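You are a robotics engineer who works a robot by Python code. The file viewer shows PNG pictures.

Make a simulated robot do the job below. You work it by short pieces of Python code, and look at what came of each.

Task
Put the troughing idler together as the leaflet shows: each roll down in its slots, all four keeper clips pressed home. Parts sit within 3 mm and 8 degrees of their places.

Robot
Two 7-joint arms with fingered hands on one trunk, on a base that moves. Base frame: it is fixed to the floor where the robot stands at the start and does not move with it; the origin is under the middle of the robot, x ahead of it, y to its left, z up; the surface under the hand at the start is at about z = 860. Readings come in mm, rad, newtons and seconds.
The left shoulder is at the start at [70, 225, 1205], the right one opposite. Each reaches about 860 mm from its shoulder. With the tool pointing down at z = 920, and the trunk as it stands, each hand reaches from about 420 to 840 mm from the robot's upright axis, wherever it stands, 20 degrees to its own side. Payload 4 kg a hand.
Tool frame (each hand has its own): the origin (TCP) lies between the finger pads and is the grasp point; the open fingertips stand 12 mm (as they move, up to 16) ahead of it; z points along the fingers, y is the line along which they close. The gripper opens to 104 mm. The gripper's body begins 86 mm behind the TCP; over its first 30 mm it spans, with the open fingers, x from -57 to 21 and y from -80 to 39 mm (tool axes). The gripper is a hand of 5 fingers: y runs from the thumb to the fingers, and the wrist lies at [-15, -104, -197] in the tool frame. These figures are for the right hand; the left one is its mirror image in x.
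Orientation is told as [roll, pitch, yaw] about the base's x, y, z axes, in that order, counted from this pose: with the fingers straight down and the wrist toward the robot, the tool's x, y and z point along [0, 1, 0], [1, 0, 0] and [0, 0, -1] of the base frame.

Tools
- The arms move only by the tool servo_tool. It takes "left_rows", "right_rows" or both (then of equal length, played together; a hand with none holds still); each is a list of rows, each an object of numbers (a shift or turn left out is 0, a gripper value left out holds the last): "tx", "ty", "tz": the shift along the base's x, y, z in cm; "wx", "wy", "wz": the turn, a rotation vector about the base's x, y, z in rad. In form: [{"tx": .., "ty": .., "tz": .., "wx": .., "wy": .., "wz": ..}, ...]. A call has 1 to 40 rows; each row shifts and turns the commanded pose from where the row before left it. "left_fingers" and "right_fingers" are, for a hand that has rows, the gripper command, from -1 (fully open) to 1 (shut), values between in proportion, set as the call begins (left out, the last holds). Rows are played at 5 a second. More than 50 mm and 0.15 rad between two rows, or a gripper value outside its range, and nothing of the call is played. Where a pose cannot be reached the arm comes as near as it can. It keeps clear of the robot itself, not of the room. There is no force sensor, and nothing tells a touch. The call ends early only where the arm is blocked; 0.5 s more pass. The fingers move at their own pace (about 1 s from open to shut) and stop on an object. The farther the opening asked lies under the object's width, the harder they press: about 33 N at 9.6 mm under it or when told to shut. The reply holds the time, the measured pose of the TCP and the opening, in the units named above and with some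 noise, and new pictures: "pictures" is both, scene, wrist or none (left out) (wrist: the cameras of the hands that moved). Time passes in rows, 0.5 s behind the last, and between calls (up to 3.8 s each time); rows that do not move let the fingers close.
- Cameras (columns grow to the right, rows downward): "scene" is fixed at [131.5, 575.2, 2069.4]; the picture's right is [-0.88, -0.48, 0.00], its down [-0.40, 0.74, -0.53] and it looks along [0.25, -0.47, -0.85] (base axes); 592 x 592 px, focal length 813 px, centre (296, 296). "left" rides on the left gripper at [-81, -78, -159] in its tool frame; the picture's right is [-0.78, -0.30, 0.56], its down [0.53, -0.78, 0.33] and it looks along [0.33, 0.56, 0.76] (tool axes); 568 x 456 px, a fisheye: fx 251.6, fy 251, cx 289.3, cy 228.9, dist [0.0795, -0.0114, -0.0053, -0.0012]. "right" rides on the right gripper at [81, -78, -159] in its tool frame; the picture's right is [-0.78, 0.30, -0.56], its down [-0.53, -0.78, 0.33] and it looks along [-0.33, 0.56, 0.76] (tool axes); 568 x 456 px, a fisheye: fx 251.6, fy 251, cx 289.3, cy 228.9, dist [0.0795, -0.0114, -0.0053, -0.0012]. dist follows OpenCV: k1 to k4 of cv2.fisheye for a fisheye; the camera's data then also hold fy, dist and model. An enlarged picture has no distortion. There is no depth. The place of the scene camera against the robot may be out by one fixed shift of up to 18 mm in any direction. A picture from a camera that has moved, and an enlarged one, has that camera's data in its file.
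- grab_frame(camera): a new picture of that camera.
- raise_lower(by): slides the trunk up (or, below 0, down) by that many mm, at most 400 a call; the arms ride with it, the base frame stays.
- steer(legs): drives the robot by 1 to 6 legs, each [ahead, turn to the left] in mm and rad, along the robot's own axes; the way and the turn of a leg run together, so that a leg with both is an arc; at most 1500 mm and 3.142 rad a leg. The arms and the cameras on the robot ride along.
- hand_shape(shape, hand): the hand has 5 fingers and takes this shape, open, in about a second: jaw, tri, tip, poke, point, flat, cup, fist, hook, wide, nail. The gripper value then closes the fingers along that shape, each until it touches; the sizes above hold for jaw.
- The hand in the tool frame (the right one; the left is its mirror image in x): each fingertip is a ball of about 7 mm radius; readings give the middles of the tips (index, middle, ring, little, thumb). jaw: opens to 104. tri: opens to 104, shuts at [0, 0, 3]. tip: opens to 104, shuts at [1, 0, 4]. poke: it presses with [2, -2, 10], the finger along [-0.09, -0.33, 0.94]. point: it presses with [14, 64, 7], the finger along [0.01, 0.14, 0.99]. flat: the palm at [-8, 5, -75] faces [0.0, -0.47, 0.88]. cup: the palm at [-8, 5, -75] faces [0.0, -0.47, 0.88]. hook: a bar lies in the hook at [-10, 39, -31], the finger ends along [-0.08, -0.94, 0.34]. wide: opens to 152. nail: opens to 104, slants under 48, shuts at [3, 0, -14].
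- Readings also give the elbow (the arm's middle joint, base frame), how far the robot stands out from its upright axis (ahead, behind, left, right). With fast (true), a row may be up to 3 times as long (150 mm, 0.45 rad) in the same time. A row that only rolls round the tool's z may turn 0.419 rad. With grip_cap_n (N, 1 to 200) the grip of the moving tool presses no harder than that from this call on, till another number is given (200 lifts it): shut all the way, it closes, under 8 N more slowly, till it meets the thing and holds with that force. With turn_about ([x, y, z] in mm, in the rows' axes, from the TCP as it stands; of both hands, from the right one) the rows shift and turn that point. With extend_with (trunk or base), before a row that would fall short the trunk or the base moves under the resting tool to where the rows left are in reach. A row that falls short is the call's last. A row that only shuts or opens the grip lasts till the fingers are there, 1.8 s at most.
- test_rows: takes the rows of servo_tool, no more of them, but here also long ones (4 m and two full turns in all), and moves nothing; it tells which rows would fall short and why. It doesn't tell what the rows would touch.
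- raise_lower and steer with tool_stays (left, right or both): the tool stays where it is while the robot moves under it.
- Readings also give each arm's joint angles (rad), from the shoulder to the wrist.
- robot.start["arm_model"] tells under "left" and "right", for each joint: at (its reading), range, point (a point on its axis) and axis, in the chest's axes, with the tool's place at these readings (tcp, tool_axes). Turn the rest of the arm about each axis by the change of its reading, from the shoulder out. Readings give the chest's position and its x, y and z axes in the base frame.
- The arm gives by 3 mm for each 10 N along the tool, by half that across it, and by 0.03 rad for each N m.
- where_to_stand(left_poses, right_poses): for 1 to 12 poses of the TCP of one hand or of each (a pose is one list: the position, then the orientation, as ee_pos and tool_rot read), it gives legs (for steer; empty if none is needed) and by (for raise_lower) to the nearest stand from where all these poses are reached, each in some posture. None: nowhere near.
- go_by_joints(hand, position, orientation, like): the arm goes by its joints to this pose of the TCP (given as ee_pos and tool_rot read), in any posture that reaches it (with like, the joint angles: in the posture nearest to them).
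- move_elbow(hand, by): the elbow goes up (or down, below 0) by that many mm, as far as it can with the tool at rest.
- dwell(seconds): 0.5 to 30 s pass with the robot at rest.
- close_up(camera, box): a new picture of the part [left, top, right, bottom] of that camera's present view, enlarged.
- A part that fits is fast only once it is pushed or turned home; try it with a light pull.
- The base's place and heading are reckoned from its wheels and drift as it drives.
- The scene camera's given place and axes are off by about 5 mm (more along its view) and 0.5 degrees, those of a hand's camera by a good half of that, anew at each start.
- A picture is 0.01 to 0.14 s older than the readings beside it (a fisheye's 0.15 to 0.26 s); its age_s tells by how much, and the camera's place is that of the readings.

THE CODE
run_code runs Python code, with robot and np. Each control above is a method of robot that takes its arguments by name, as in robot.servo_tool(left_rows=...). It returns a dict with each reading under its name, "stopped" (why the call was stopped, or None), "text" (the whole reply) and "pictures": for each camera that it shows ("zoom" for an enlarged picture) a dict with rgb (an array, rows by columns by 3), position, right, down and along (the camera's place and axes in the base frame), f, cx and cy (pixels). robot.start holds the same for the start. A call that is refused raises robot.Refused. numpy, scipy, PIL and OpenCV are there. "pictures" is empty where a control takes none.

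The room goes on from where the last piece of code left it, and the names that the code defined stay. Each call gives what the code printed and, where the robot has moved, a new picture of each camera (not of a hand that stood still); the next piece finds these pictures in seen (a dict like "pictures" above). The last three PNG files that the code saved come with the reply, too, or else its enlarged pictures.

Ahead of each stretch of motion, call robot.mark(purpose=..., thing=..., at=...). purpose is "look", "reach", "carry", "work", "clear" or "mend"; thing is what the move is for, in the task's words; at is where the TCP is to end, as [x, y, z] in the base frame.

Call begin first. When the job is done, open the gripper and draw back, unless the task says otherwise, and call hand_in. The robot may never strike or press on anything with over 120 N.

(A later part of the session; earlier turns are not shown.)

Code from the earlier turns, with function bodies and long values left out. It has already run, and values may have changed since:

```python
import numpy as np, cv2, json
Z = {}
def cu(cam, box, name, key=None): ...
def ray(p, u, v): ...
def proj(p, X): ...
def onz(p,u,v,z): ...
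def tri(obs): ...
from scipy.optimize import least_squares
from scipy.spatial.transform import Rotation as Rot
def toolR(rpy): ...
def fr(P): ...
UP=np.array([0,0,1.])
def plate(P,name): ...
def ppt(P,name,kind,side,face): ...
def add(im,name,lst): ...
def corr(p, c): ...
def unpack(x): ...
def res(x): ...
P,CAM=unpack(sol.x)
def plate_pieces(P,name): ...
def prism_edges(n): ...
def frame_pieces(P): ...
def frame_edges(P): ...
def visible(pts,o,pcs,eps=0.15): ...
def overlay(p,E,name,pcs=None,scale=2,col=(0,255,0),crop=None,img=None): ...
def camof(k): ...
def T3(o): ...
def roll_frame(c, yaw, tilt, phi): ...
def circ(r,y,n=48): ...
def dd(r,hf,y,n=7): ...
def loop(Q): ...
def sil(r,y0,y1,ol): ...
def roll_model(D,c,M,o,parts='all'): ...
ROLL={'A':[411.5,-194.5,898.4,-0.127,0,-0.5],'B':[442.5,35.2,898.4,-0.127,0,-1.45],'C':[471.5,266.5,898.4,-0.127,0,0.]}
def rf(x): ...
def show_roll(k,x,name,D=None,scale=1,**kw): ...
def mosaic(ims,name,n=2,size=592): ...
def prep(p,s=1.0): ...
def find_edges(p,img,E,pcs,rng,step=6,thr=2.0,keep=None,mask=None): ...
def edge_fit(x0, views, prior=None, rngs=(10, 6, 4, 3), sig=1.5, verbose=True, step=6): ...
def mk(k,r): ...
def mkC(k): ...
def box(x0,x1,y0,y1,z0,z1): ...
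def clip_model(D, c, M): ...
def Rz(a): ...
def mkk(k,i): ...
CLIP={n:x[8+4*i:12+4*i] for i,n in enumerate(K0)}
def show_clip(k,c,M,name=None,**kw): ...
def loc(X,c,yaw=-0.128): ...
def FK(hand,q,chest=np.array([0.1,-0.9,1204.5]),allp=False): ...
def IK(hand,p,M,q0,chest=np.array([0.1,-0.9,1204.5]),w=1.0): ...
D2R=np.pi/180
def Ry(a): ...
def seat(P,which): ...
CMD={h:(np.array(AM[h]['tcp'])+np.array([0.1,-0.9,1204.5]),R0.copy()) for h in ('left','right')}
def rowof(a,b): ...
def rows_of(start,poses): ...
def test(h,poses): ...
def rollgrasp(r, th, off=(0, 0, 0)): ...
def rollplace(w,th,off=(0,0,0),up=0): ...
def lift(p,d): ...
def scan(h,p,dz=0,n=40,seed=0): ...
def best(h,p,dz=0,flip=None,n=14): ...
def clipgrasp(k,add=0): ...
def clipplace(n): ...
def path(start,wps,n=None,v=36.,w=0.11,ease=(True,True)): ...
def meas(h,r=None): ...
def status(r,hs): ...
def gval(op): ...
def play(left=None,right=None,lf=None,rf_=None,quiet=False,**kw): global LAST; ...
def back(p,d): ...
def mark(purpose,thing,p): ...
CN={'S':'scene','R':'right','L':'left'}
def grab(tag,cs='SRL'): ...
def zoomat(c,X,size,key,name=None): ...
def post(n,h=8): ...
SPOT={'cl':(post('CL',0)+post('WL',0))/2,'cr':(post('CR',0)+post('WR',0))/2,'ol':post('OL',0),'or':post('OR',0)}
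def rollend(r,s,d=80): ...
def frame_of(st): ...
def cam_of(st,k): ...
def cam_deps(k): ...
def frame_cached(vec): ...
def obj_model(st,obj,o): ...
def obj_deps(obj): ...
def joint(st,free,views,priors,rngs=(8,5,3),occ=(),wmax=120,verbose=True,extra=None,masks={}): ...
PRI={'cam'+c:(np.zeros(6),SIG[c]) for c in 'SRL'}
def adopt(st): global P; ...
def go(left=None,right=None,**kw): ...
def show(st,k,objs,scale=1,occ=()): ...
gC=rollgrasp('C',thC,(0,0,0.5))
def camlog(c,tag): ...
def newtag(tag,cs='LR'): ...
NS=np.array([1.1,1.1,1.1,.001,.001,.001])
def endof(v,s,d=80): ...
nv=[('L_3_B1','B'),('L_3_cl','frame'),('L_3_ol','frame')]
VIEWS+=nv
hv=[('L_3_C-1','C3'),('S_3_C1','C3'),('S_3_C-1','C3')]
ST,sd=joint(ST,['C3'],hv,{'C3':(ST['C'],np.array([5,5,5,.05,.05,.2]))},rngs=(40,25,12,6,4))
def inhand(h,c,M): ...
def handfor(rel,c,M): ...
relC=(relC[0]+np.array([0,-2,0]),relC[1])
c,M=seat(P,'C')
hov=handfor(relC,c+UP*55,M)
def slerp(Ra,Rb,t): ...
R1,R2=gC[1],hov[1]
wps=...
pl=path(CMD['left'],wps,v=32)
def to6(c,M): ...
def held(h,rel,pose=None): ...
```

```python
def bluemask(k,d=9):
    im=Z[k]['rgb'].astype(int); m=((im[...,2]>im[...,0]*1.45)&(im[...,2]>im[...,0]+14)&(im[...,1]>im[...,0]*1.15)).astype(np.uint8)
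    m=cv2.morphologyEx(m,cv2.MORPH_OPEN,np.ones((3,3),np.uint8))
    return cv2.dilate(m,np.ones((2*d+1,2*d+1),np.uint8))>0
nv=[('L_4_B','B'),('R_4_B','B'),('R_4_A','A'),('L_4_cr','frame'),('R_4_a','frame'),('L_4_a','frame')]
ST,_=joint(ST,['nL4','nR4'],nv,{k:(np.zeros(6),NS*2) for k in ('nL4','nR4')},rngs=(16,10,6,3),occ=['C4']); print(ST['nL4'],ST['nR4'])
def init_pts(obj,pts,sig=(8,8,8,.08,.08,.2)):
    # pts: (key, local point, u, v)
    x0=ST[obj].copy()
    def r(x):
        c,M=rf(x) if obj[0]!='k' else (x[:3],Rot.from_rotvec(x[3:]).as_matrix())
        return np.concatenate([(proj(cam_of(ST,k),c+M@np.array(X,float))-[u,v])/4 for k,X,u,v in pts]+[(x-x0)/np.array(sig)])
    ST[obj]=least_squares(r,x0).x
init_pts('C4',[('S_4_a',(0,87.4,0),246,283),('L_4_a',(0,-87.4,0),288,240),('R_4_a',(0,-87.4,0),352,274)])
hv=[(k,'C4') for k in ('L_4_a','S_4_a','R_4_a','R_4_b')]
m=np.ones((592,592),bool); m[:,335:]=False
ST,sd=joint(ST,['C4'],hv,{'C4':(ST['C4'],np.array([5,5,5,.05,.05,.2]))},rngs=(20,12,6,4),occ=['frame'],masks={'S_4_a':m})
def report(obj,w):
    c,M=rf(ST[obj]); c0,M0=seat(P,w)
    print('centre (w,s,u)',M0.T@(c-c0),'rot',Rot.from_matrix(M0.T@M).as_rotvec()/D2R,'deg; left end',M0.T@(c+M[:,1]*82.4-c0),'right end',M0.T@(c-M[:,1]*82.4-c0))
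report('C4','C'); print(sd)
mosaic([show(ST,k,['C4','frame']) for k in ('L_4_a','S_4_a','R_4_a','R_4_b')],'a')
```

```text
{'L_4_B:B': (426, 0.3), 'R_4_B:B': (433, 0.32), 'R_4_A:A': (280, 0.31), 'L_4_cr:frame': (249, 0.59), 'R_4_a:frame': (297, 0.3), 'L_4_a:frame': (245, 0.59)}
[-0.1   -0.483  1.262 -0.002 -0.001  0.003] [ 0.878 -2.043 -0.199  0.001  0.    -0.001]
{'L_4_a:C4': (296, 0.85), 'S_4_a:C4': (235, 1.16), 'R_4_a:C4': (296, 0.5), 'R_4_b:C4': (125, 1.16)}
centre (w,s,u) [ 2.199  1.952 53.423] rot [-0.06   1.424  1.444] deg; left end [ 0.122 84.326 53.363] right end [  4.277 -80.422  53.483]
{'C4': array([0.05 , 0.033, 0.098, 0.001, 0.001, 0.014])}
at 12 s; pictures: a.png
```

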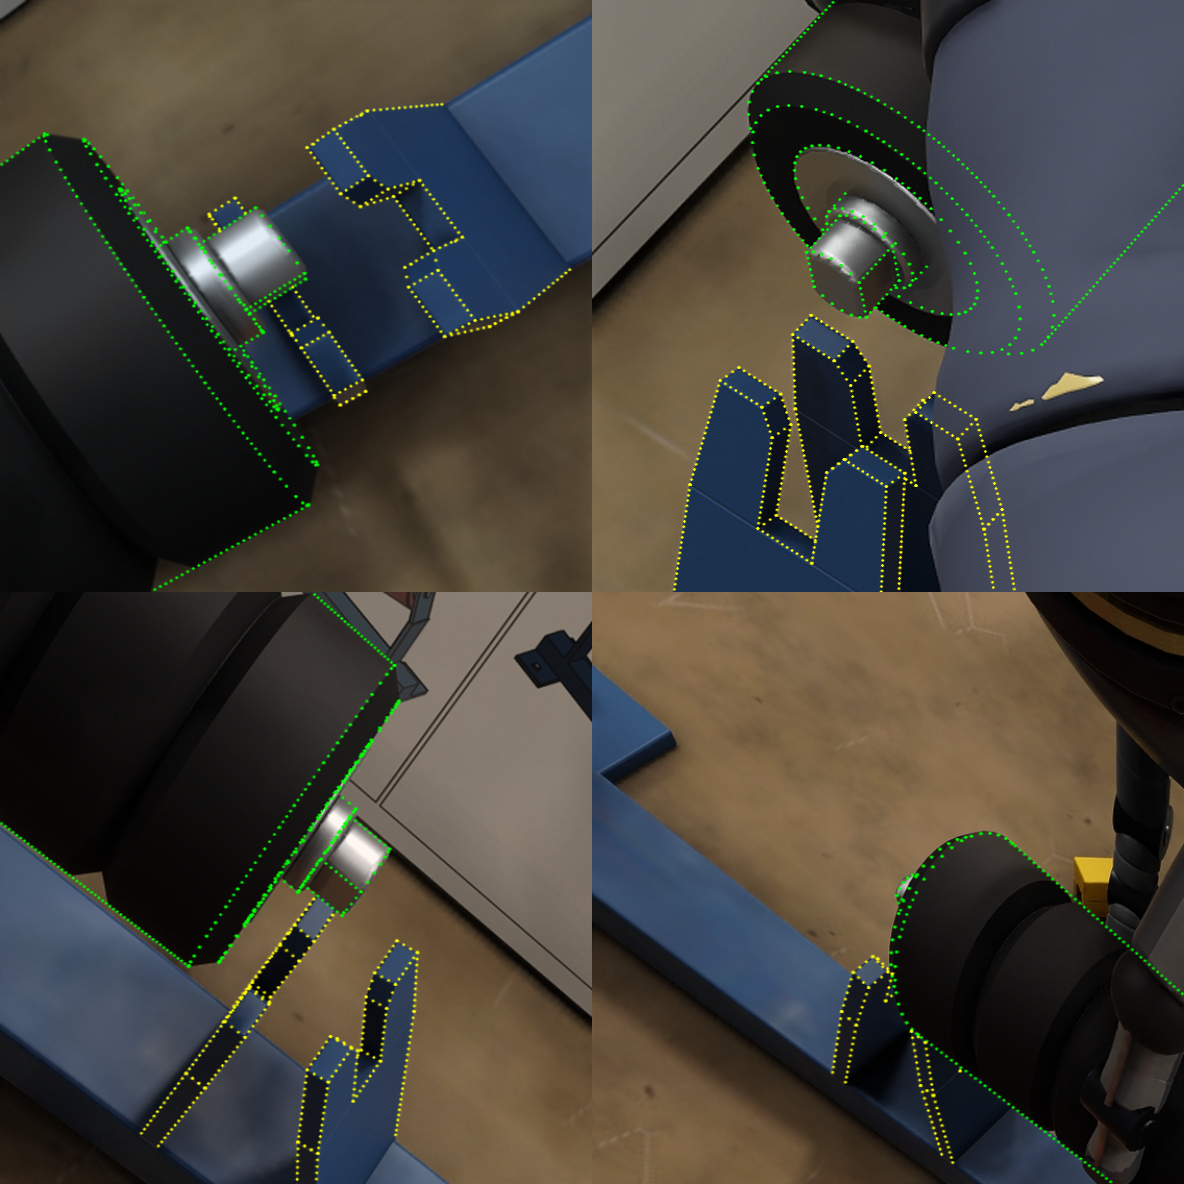

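```python
VIEWS+=[('L_4_B','B'),('R_4_B','B'),('R_4_A','A'),('R_4_a','frame')]
relC=inhand('left',*rf(ST['C4'])); c,M=seat(P,'C')
tg=handfor(relC,c+UP*29,M)
mark('carry','black centre roll',tg)
r=go(path(CMD['left'],[handfor(relC,c+UP*42,M),tg],v=12))
def look(tag,h,obj,rel,spec,ref,masks={},occ=['frame'],rngs=(20,12,6,4)):
    cs=''.join(sorted(set(s[0] for s in spec+ref))); grab(tag,cs); newtag(tag,cs.replace('S',''))
    ST[obj]=to6(*held(h,rel)) if obj[0]!='k' else np.concatenate([held(h,rel)[0],Rot.from_matrix(held(h,rel)[1]).as_rotvec()])
    hv=[];nv=[]
    for i,(c_,X,sz) in enumerate(spec):
        k=f'{c_}_{tag}_{i}'
        if zoomat(c_,X(ST[obj]) if callable(X) else X,sz,k) is not None: hv.append((k,obj))
    for i,(c_,X,sz,o) in enumerate(ref):
        k=f'{c_}_{tag}_r{i}'
        if zoomat(c_,X,sz,k) is not None: nv.append((k,o))
    return hv,nv
def fitcams(tag,nv,occ=(),rngs=(16,10,6,3),masks={}):
    global ST
    fr_=sorted(set('n'+k[0]+tag for k,o in nv if k[0]!='S'))
    ST,_=joint(ST,fr_,[v for v in nv if v[0][0]!='S'],{k:(np.zeros(6),NS*2) for k in fr_},rngs=rngs,occ=occ,masks=masks); print({k:ST[k] for k in fr_})
def fitobj(obj,hv,occ=['frame'],rngs=(20,12,6,4),masks={},sig=(5,5,5,.05,.05,.2)):
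    global ST
    ST,sd=joint(ST,[obj],hv,{obj:(ST[obj],np.array(sig))},rngs=rngs,occ=occ,masks=masks); print('sd',sd[obj])
hv,nv=look('5','left','C5',relC,[('L',lambda v:endof(v,-1)-UP*5,50),('S',lambda v:endof(v,1)-UP*10,65),('R',lambda v:endof(v,-1)-UP*10,65),('R',lambda v:endof(v,1)-UP*10,80)],[('L',rollend('B',-1),50,'B'),('R',rollend('B',-1),50,'B'),('R',rollend('A',1),50,'A')])
fitcams('5',nv+[('L_5_0','frame'),('R_5_2','frame')],occ=['C5'])
fitobj('C5',hv); report('C5','C')
mosaic([show(ST,k,['C5','frame']) for k,_ in hv],'a')
```

```text
left pos [606.1 -73.1 976.9] err [ 0.468 -0.086  0.839] rot err [ 0.     0.001 -0.001] open 45.4 
   q [1.431, -0.017, -1.347, 1.038, 1.094, -1.492, 0.871] elbow [400.0, 199.3, 1164.7] 
   tips [[-5.8, 31.4, 3.8], [11.4, 32.2, 4.0], [28.0, 31.8, 0.0], [43.0, 29.0, -12.0], [0.6, -39.0, 3.3]]
t 13.0 stopped None chest [2.0, -0.0, 1207.1]
{'L_5_r0:B': (205, 1.0), 'R_5_r1:B': (434, 0.33), 'R_5_r2:A': (279, 0.29), 'L_5_0:frame': (147, 0.69), 'R_5_2:frame': (334, 0.38)}
{'nL5': array([-1.072, -0.241, -3.013,  0.002,  0.001,  0.004]), 'nR5': array([ 0.855, -1.837, -0.483,  0.001,  0.   , -0.   ])}
{'L_5_0:C5': (143, 1.92), 'S_5_1:C5': (263, 0.84), 'R_5_2:C5': (330, 1.19), 'R_5_3:C5': (128, 1.19)}
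sd [0.051 0.035 0.1   0.001 0.001 0.013]
centre (w,s,u) [-1.04   2.107 29.705] rot [ 0.529  4.17  -0.214] deg; left end [-0.706 84.503 30.454] right end [ -1.375 -80.289  28.955]
at 13 s; pictures: scene, left, a.png
```

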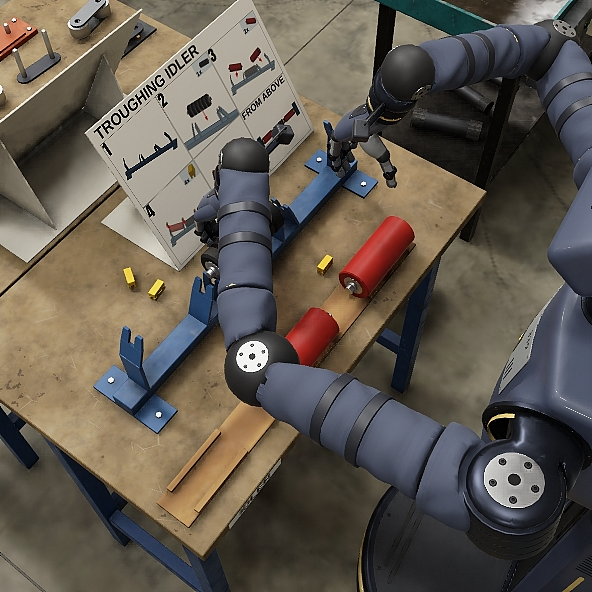

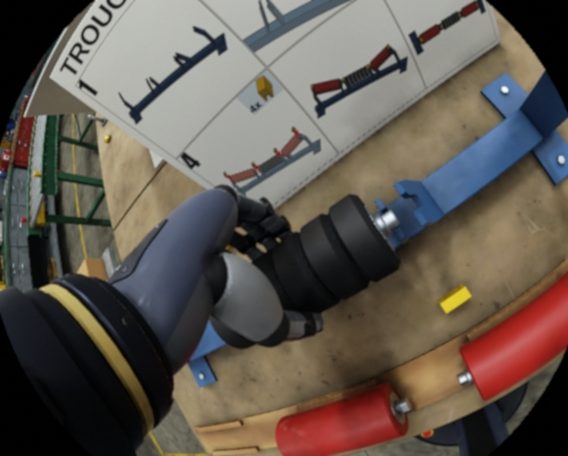

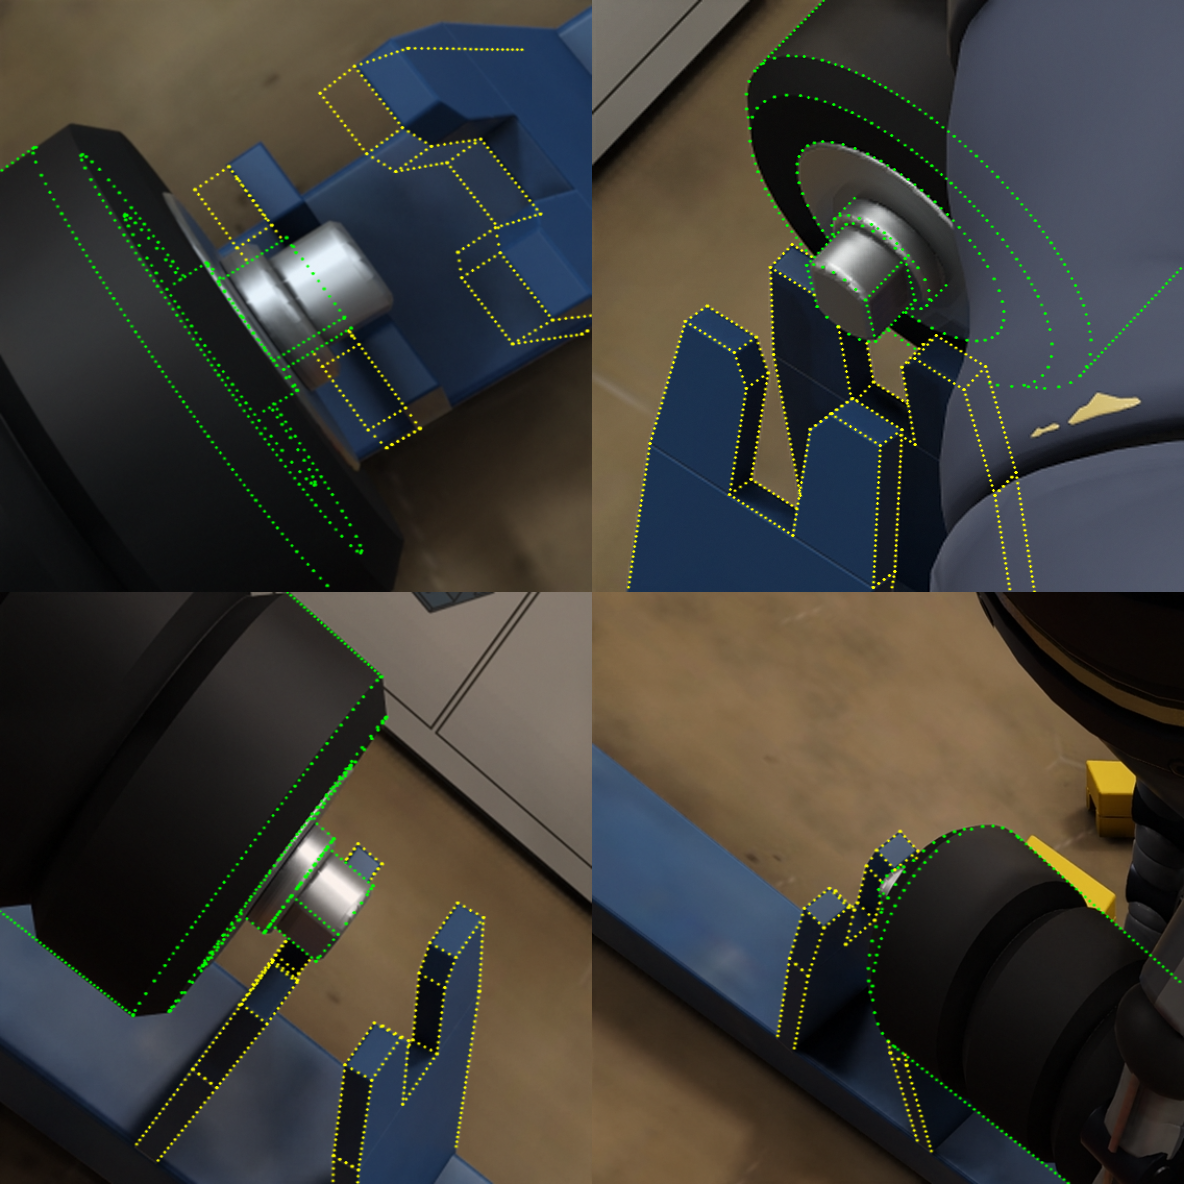

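```python
_fe=find_edges
def coarse_edges(p,img,E,pcs,R,mask=None):
    A=proj(p,E[:,0]);B=proj(p,E[:,1]);L=np.linalg.norm(B-A,axis=1); idx=[];ts=[]
    front=((E[:,0]-p['position'])@p['along']>5)&((E[:,1]-p['position'])@p['along']>5)
    for i in range(len(E)):
        if L[i]<2 or not front[i]: continue
        n=int(min(max(1,L[i]/7),300)); idx+=[i]*n; ts+=list((np.arange(n)+.5)/n)
    idx=np.array(idx,int);ts=np.array(ts); X=E[idx,0]+(E[idx,1]-E[idx,0])*ts[:,None]; uv=proj(p,X); H,W=img.shape[:2]
    ok=(uv[:,0]>0)&(uv[:,0]<W-1)&(uv[:,1]>0)&(uv[:,1]<H-1); idx,ts,X,uv=idx[ok],ts[ok],X[ok],uv[ok]
    if len(idx)==0: return None
    ok=visible(X,p['position'],pcs)
    if mask is not None: ok&=mask[uv[:,1].astype(int),uv[:,0].astype(int)]
    idx,ts,uv=idx[ok],ts[ok],uv[ok]
    if len(idx)<5: return None
    d=(B-A)[idx]/L[idx,None]; n=np.stack([-d[:,1],d[:,0]],1)
    sm=cv2.GaussianBlur(img,(0,0),1.5); gx=cv2.Sobel(sm,cv2.CV_32F,1,0)/8; gy=cv2.Sobel(sm,cv2.CV_32F,0,1)/8
    ob=(np.round(np.arctan2(n[:,1],n[:,0])/np.pi*16).astype(int))%16; sc=np.zeros((2*R+1,2*R+1),np.float32)
    for b in set(ob):
        c_,s_=np.cos(b*np.pi/16),np.sin(b*np.pi/16)
        g=np.maximum(np.linalg.norm(gx*c_+gy*s_,axis=-1)-1.5*np.linalg.norm(-gx*s_+gy*c_,axis=-1),0); g=g/(g+2.5)
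        g=cv2.GaussianBlur(np.pad(g,R).astype(np.float32),(0,0),2.0)
        for u,v in uv[ob==b].astype(int): sc+=g[v:v+2*R+1,u:u+2*R+1]
    j=np.unravel_index(sc.argmax(),sc.shape); sh=np.array([j[1]-R,j[0]-R],float)
    return idx,ts,n,uv+sh
def find_edges(p,img,E,pcs,rng,**kw):
    return coarse_edges(p,img,E,pcs,int(rng),kw.get('mask')) if rng>=45 else _fe(p,img,E,pcs,rng,**kw)
ST['nL5']=np.zeros(6); ST['C5']=to6(*held('left',relC))
zoomat('L',SPOT['cr'],70,'L_5_cr'); zoomat('L',rollend('A',1),50,'L_5_A')
nv5=nv+[('L_5_cr','frame'),('L_5_A','A'),('L_5_0','frame'),('R_5_2','frame')]
fitcams('5',nv5,occ=['C5'],rngs=(60,10,6,3))
fitobj('C5',hv,rngs=(60,12,6,4)); report('C5','C')
mosaic([show(ST,k,['C5','frame']) for k,_ in hv],'a')
```

```text
{'L_5_r0:B': (431, 0.37), 'R_5_r1:B': (435, 0.33), 'R_5_r2:A': (279, 0.3), 'L_5_cr:frame': (253, 0.62), 'L_5_A:A': (256, 0.42), 'L_5_0:frame': (304, 0.57), 'R_5_2:frame': (334, 0.38)}
{'nL5': array([-4.268,  2.091, -0.324, -0.001,  0.003,  0.002]), 'nR5': array([ 0.856, -1.836, -0.483,  0.001,  0.   , -0.   ])}
{'L_5_0:C5': (350, 1.33), 'S_5_1:C5': (257, 0.71), 'R_5_2:C5': (340, 0.69), 'R_5_3:C5': (125, 0.73)}
sd [0.048 0.028 0.086 0.001 0.001 0.013]
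centre (w,s,u) [-1.574  1.928 30.564] rot [-0.074 -0.562 -0.612] deg; left end [-0.694 84.323 30.462] right end [ -2.455 -80.467  30.665]
at 13 s; pictures: a.png
```

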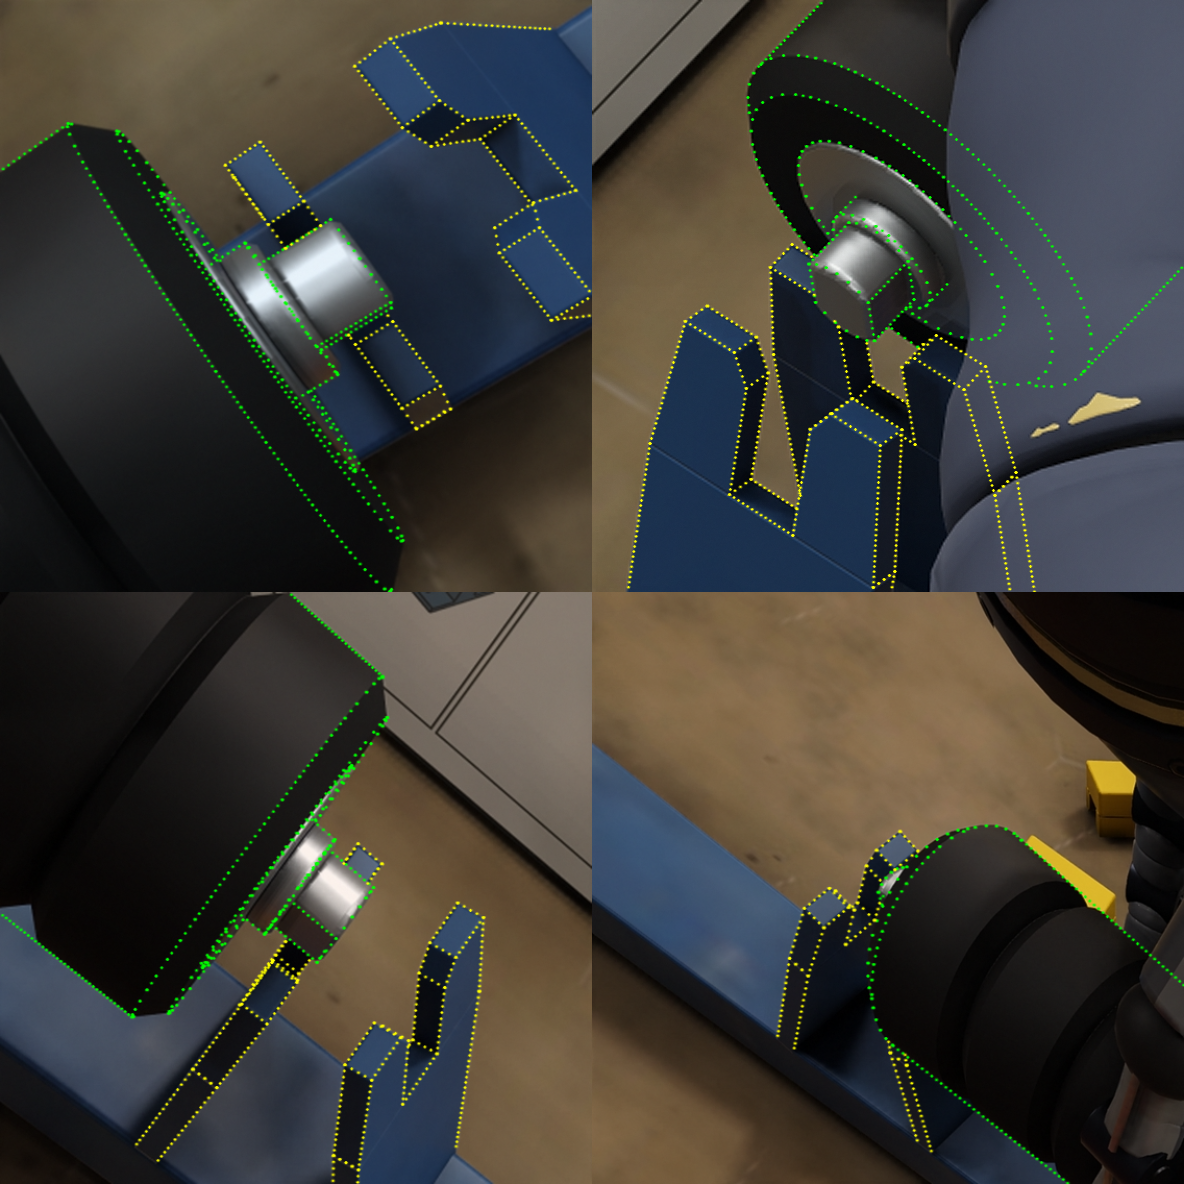

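```python
LOG=[]
def truecam(c,tag,pose=None):
    p=cam_of(ST,f'{c}_{tag}_full'); m=pose or CMD[CN[c]]
    M=np.stack([p['right'],p['down'],p['along']],1)
    LOG.append((c,tag,m[1].T@(p['position']-m[0]),m[1].T@M))
    ref=[l for l in LOG if l[0]==c][0]
    print(c,tag,'true cam in cmd tool',LOG[-1][2],'rot',Rot.from_matrix(LOG[-1][3]@ref[3].T).as_rotvec())
truecam('L','3',gC); truecam('L','4',hov); truecam('L','5')
relC=inhand('left',*rf(ST['C5']))
tg=handfor(relC,c+UP*23,M)
r=go(path(CMD['left'],[handfor(relC,c+UP*28,M),tg],v=4))
specC=[('L',lambda v:endof(v,-1)-UP*5,55),('S',lambda v:endof(v,1)-UP*5,65),('R',lambda v:endof(v,-1)-UP*5,65),('R',lambda v:endof(v,1)-UP*10,80)]
refC=[('L',rollend('B',-1),50,'B'),('L',rollend('A',1),50,'A'),('L',SPOT['cr'],70,'frame'),('R',rollend('B',-1),50,'B'),('R',rollend('A',1),50,'A')]
hv,nv=look('6','left','C6',relC,specC,refC)
fitcams('6',nv+[('L_6_0','frame'),('R_6_2','frame')],occ=['C6'],rngs=(60,10,6,3))
fitobj('C6',hv,rngs=(60,12,6,4)); report('C6','C'); truecam('L','6')
mosaic([show(ST,k,['C6','frame']) for k,_ in hv],'a')
```

```text
L 3 true cam in cmd tool [ -81.2    -74.158 -162.124] rot [0. 0. 0.]
L 4 true cam in cmd tool [ -79.328  -74.516 -163.264] rot [ 0.002 -0.003 -0.001]
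L 5 true cam in cmd tool [ -78.256  -75.408 -163.566] rot [ 0.005 -0.002 -0.003]
left pos [606.5 -75.2 967.7] err [-0.494 -0.09  -0.777] rot err [ 0.002  0.008 -0.003] open 45.3 
   q [1.422, -0.035, -1.349, 1.002, 1.093, -1.487, 0.862] elbow [395.4, 195.5, 1162.6] 
   tips [[-5.8, 31.4, 3.8], [11.4, 32.2, 4.0], [28.0, 31.8, 0.0], [43.0, 29.0, -12.0], [0.5, -39.2, 3.2]]
t 14.3 stopped None chest [2.0, -0.1, 1207.1]
{'L_6_r0:B': (434, 0.31), 'L_6_r1:A': (262, 0.36), 'L_6_r2:frame': (252, 0.65), 'R_6_r3:B': (437, 0.38), 'R_6_r4:A': (282, 0.32), 'L_6_0:frame': (305, 0.71), 'R_6_2:frame': (337, 0.37)}
{'nL6': array([-3.007,  0.509, -1.034, -0.001,  0.002,  0.001]), 'nR6': array([ 0.712, -1.789, -0.478,  0.001,  0.001,  0.   ])}
{'L_6_0:C6': (334, 0.86), 'S_6_1:C6': (246, 0.86), 'R_6_2:C6': (330, 1.06), 'R_6_3:C6': (118, 2.09)}
sd [0.057 0.032 0.11  0.001 0.001 0.015]
centre (w,s,u) [ 0.348 -0.787 21.428] rot [-0.072 -0.752  0.161] deg; left end [ 0.117 81.612 21.323] right end [  0.579 -83.187  21.534]
L 6 true cam in cmd tool [ -78.745  -75.698 -163.613] rot [ 0.008 -0.001 -0.001]
at 14 s; pictures: scene, left, a.png
```

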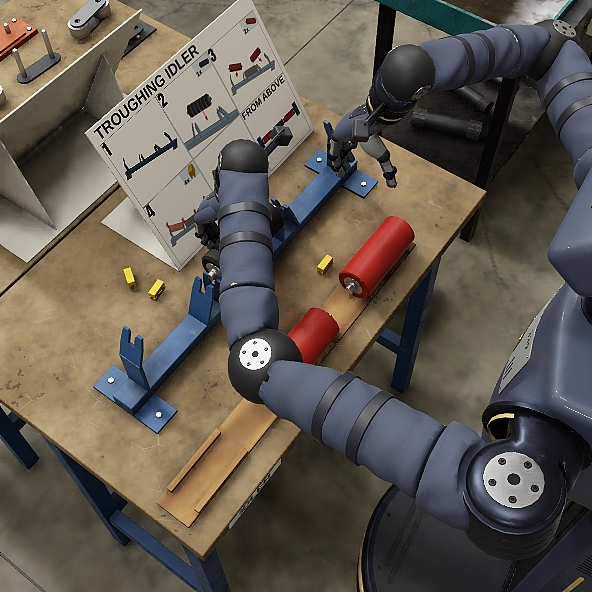

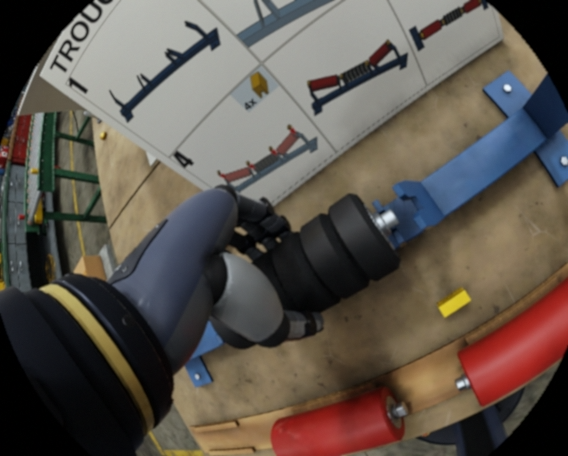

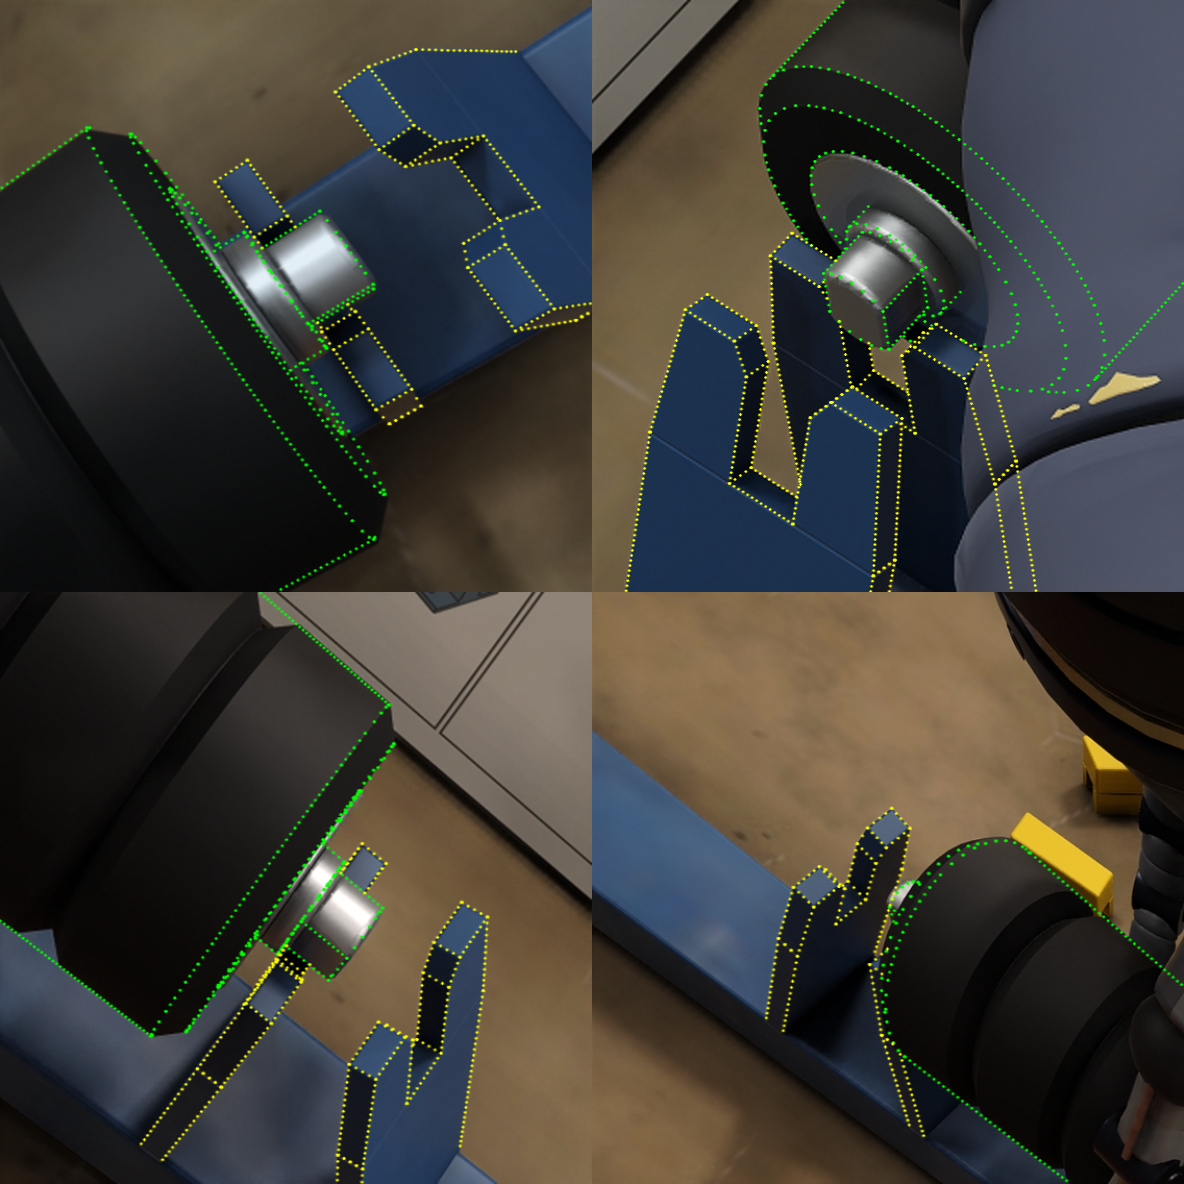

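```python
p0=CMD['left']
tg=(p0[0]+M@np.array([-.3,.6,-22.2]),p0[1])
mark('carry','black centre roll',tg)
r=go(path(p0,[(p0[0]+M@np.array([-.2,.5,-2]),p0[1]),tg],v=5))
relC=inhand('left',c,M)
hv,nv=look('7','left','C7',relC,specC,refC)
fitcams('7',nv+[('L_7_0','frame'),('R_7_2','frame')],occ=['C7'],rngs=(60,10,6,3))
fitobj('C7',hv,rngs=(60,12,6,4)); report('C7','C'); truecam('L','7')
mosaic([show(ST,k,['C7','frame']) for k,_ in hv],'a')
```

```text
left pos [608.2 -75.2 947.3] err [ 1.429 -0.722  1.023] rot err [ 0.003  0.005 -0.008] open 45.1 
   q [1.405, -0.031, -1.384, 0.997, 1.098, -1.447, 0.866] elbow [396.2, 195.7, 1152.1] 
   tips [[-5.8, 31.4, 3.8], [11.4, 32.2, 4.0], [28.0, 31.8, 0.0], [43.0, 29.0, -12.0], [0.5, -39.2, 3.2]]
t 16.1 stopped None chest [0.8, -0.6, 1204.2]
{'L_7_r0:B': (428, 0.27), 'L_7_r1:A': (256, 0.34), 'L_7_r2:frame': (251, 0.48), 'R_7_r3:B': (434, 0.36), 'R_7_r4:A': (280, 0.3), 'L_7_0:frame': (327, 0.65), 'R_7_2:frame': (398, 0.38)}
{'nL7': array([-4.268,  1.003,  0.055, -0.001,  0.   , -0.   ]), 'nR7': array([ 0.897, -1.96 , -0.588,  0.001,  0.   , -0.   ])}
{'L_7_0:C7': (371, 0.74), 'S_7_1:C7': (190, 0.45), 'R_7_2:C7': (329, 0.29), 'R_7_3:C7': (126, 0.76)}
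sd [0.045 0.024 0.087 0.001 0.001 0.017]
centre (w,s,u) [-0.087 -0.077  0.91 ] rot [0.623 0.02  0.207] deg; left end [-0.384 82.318  1.806] right end [  0.209 -82.472   0.013]
L 7 true cam in cmd tool [ -78.612  -75.358 -163.87 ] rot [0.007 0.001 0.001]
at 16 s; pictures: scene, left, a.png
```

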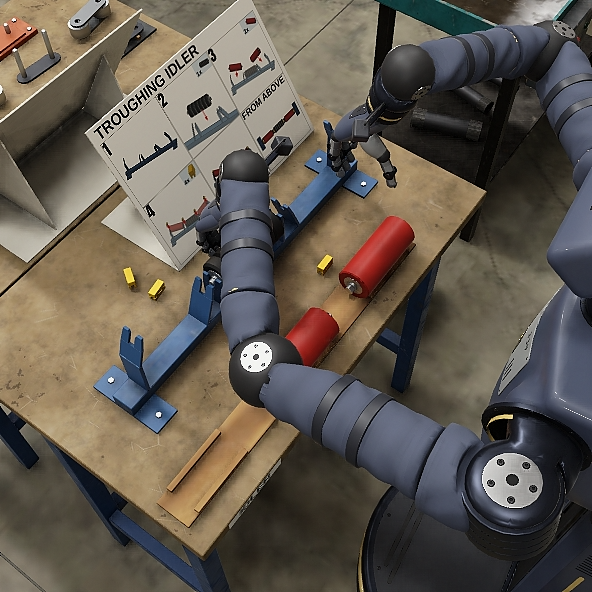

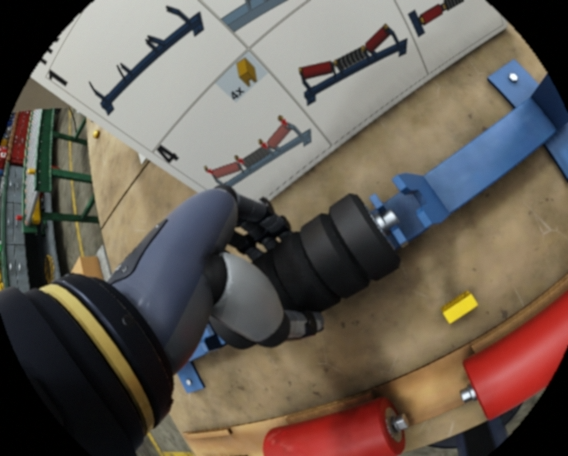

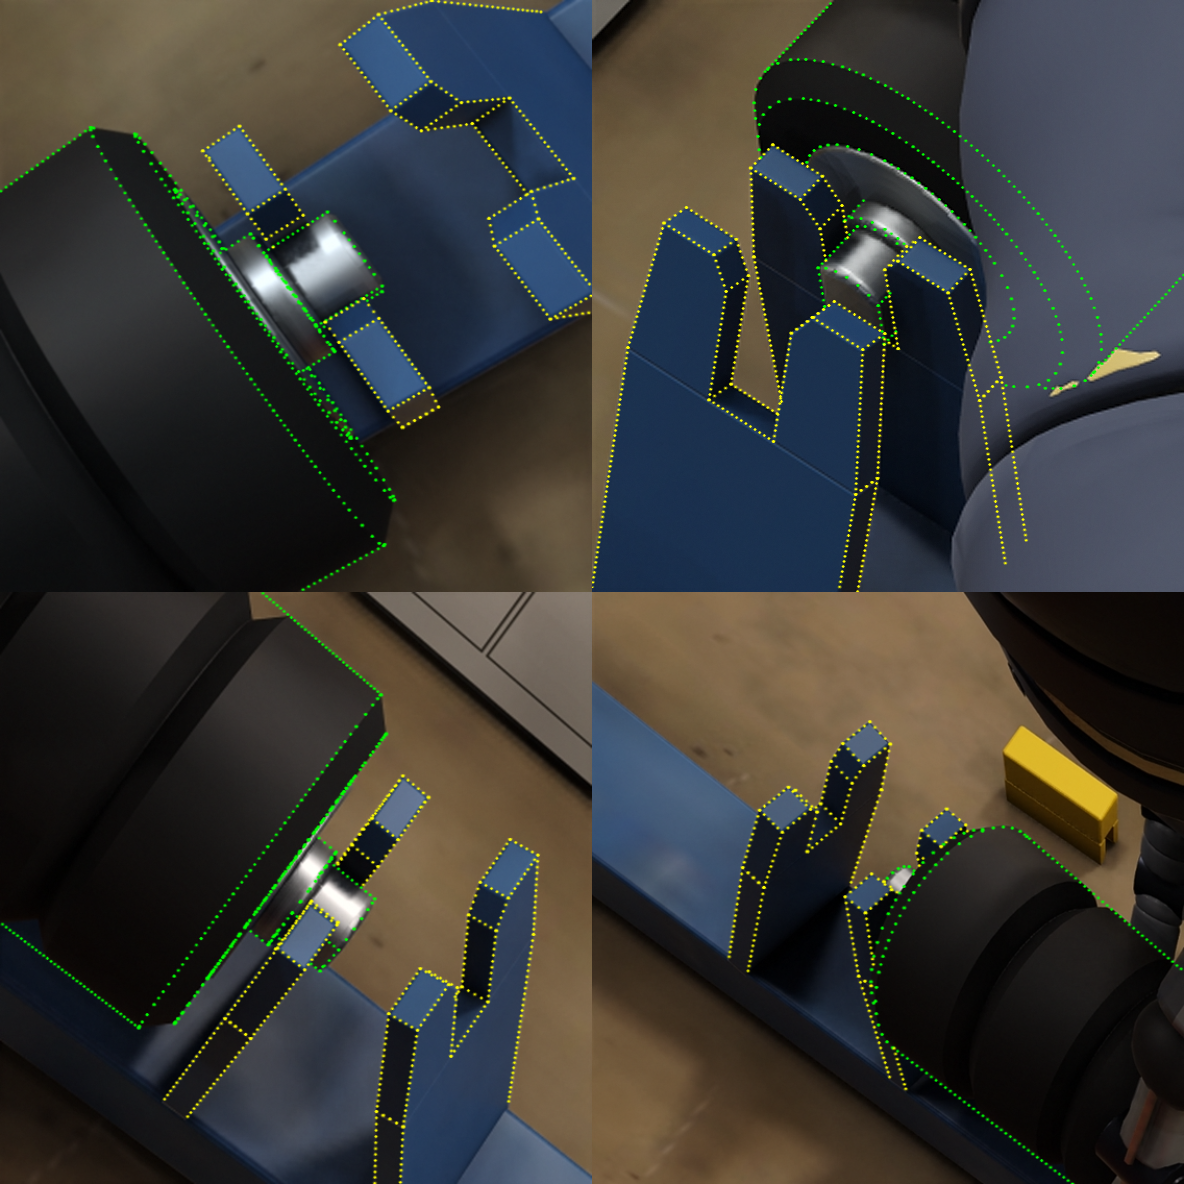

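```python
p0=CMD['left']; p1=(p0[0]-UP*1.0,p0[1])
mark('clear','black centre roll',back(p1,60))
r=play([p1,p1],lf=gval(78),quiet=True)
thB=22*D2R
gB=rollgrasp('B',thB,(0,-1,2)); preB=back(gB,40)
pl=path(CMD['left'],[back(p1,35),(back(p1,65)[0]+[-25,5,0],p1[1]),(np.array([490,10,1000.]),gB[1]),preB])
mark('reach','red wing roll',preB)
r=go(pl)
```

```text
left pos [457.3  32.8 938.4] err [-3.312  0.62   1.713] rot err [ 0.004 -0.    -0.006] open 78.4 
   q [1.41, 0.457, -1.518, 1.881, 1.178, -1.525, 1.288] elbow [371.7, 352.6, 1156.5] 
   tips [[-5.0, 47.6, 4.0], [11.2, 46.1, 4.4], [27.7, 47.4, -0.6], [43.4, 47.9, -13.9], [0.1, -47.8, 2.9]]
t 20.4 stopped None chest [-0.1, -0.0, 1203.1]
at 20 s; pictures: scene, left
```

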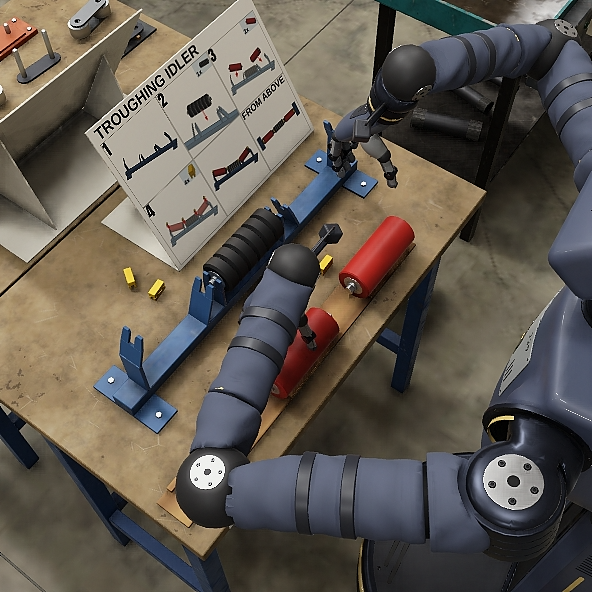

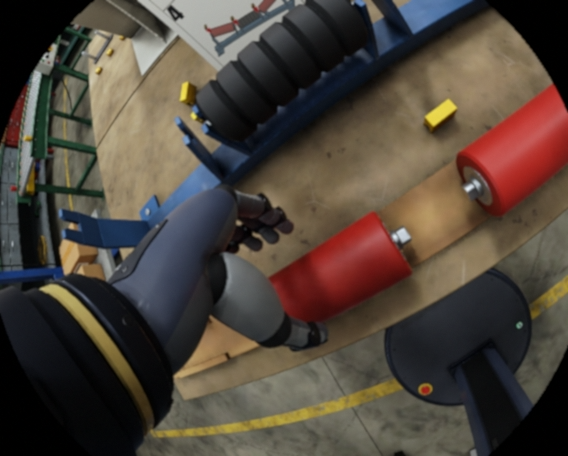

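```python
print('relC',relC[0])
grab('8'); newtag('8'); ST['C8']=to6(c,M)
zoomat('L',rollend('B',-1),55,'L_8_B'); zoomat('L',rollend('A',1),55,'L_8_A'); zoomat('L',SPOT['cl'],80,'L_8_cl'); zoomat('L',CLIP['k3'][:3],45,'L_8_k3')
zoomat('S',endof(ST['C8'],1),65,'S_8_a'); zoomat('S',endof(ST['C8'],-1),65,'S_8_b'); zoomat('R',endof(ST['C8'],-1),65,'R_8_a'); zoomat('R',rollend('A',1),50,'R_8_A')
nv=[('L_8_B','B'),('L_8_A','A'),('L_8_cl','frame'),('L_8_k3','k3'),('R_8_a','frame'),('R_8_A','A')]
fitcams('8',nv,occ=['C8'],rngs=(60,10,6,3)); truecam('L','8')
hv=[('S_8_a','C8'),('S_8_b','C8'),('R_8_a','C8'),('L_8_cl','C8')]
fitobj('C8',hv,rngs=(12,6,4)); report('C8','C')
mosaic([show(ST,k,['C8','frame']) for k,_ in hv],'a')
```

```text
relC [ 3.241 -1.089  0.934]
{'L_8_B:B': (392, 0.53), 'L_8_A:A': (390, 0.42), 'L_8_cl:frame': (353, 0.34), 'L_8_k3:k3': (300, 0.42), 'R_8_a:frame': (395, 0.43), 'R_8_A:A': (290, 0.32)}
{'nL8': array([-2.087, -0.492, -0.877, -0.001,  0.001, -0.001]), 'nR8': array([-0.012, -0.365, -1.285,  0.   , -0.   , -0.001])}
L 8 true cam in cmd tool [ -79.343  -77.868 -163.337] rot [0.002 0.001 0.   ]
{'S_8_a:C8': (266, 0.26), 'S_8_b:C8': (174, 0.23), 'R_8_a:C8': (313, 0.36), 'L_8_cl:C8': (131, 0.26)}
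sd [0.038 0.027 0.055 0.001 0.001 0.022]
centre (w,s,u) [ 0.014 -0.254  0.03 ] rot [ 0.009  2.479 -0.002] deg; left end [ 0.018 82.146  0.044] right end [  0.011 -82.654   0.017]
at 20 s; pictures: a.png
```

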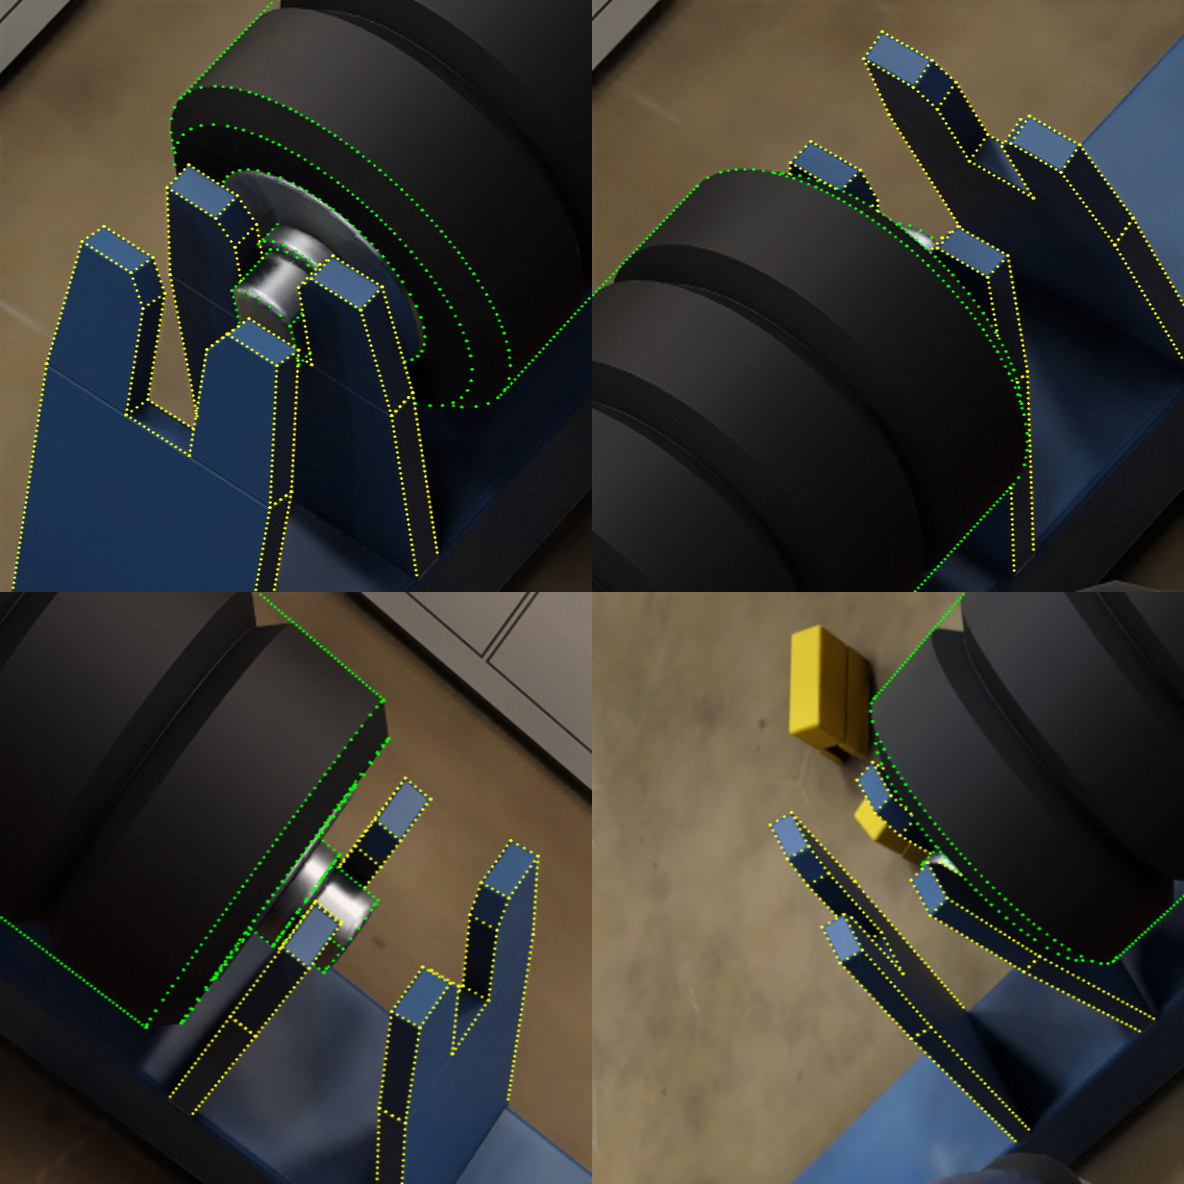

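```python
ST['Cs']=ST['C8'].copy()
gB=rollgrasp('B',thB,(-0.5,-1,2.5))
mark('reach','red wing roll',gB)
r=go(path(CMD['left'],[gB],v=16),quiet=True)
r=play([gB],lf=1.0)
relB=inhand('left',*rf(ST['B']))
hv,nv=look('9','left','B9',relB,[('L',lambda v:endof(v,-1),55),('S',lambda v:endof(v,1),60),('R',lambda v:endof(v,-1),55)],[('L',rollend('A',1),55,'A'),('L',CLIP['k3'][:3],45,'k3'),('L',SPOT['cl'],80,'frame'),('R',rollend('A',1),50,'A'),('R',SPOT['cr'],70,'frame')])
fitcams('9',nv,occ=['Cs'],rngs=(60,10,6,3)); truecam('L','9')
fitobj('B9',[v for v in hv if v[0][0]!='S'],rngs=(45,12,6,4)); print(ST['B9'],ST['B'])
mosaic([show(ST,k,['B9']) for k,_ in hv],'a')
```

```text
left pos [447.2  37.1 899.5] err [ 1.206  2.572 -0.563] rot err [ 0.002 -0.    -0.007] open 55.0 
   q [1.342, 0.471, -1.562, 1.906, 1.093, -1.484, 1.316] elbow [368.0, 354.9, 1133.8] 
   tips [[-7.3, 29.4, 4.7], [11.5, 29.5, 4.2], [27.8, 29.5, -0.8], [41.5, 26.7, -11.8], [-0.9, -40.7, 3.1]]
t 24.2 stopped None chest [0.4, 0.3, 1203.1]
{'L_9_r0:A': (394, 0.32), 'L_9_r1:k3': (304, 0.49), 'L_9_r2:frame': (359, 0.38), 'R_9_r3:A': (289, 0.33), 'R_9_r4:frame': (402, 0.41)}
{'nL9': array([-2.21 ,  1.023, -1.316,  0.001, -0.001,  0.001]), 'nR9': array([ 0.181, -0.124, -1.22 ,  0.   , -0.   , -0.   ])}
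L 9 true cam in cmd tool [ -78.856  -74.968 -162.738] rot [-0.     0.003  0.002]
{'L_9_0:B9': (387, 0.59), 'R_9_2:B9': (400, 0.31)}
sd [0.116 0.04  0.207 0.001 0.001 0.02 ]
[443.323  34.113 898.785  -0.123  -0.     -1.517] [444.082  34.265 898.12   -0.125  -0.     -1.501]
at 24 s; pictures: scene, left, a.png
```

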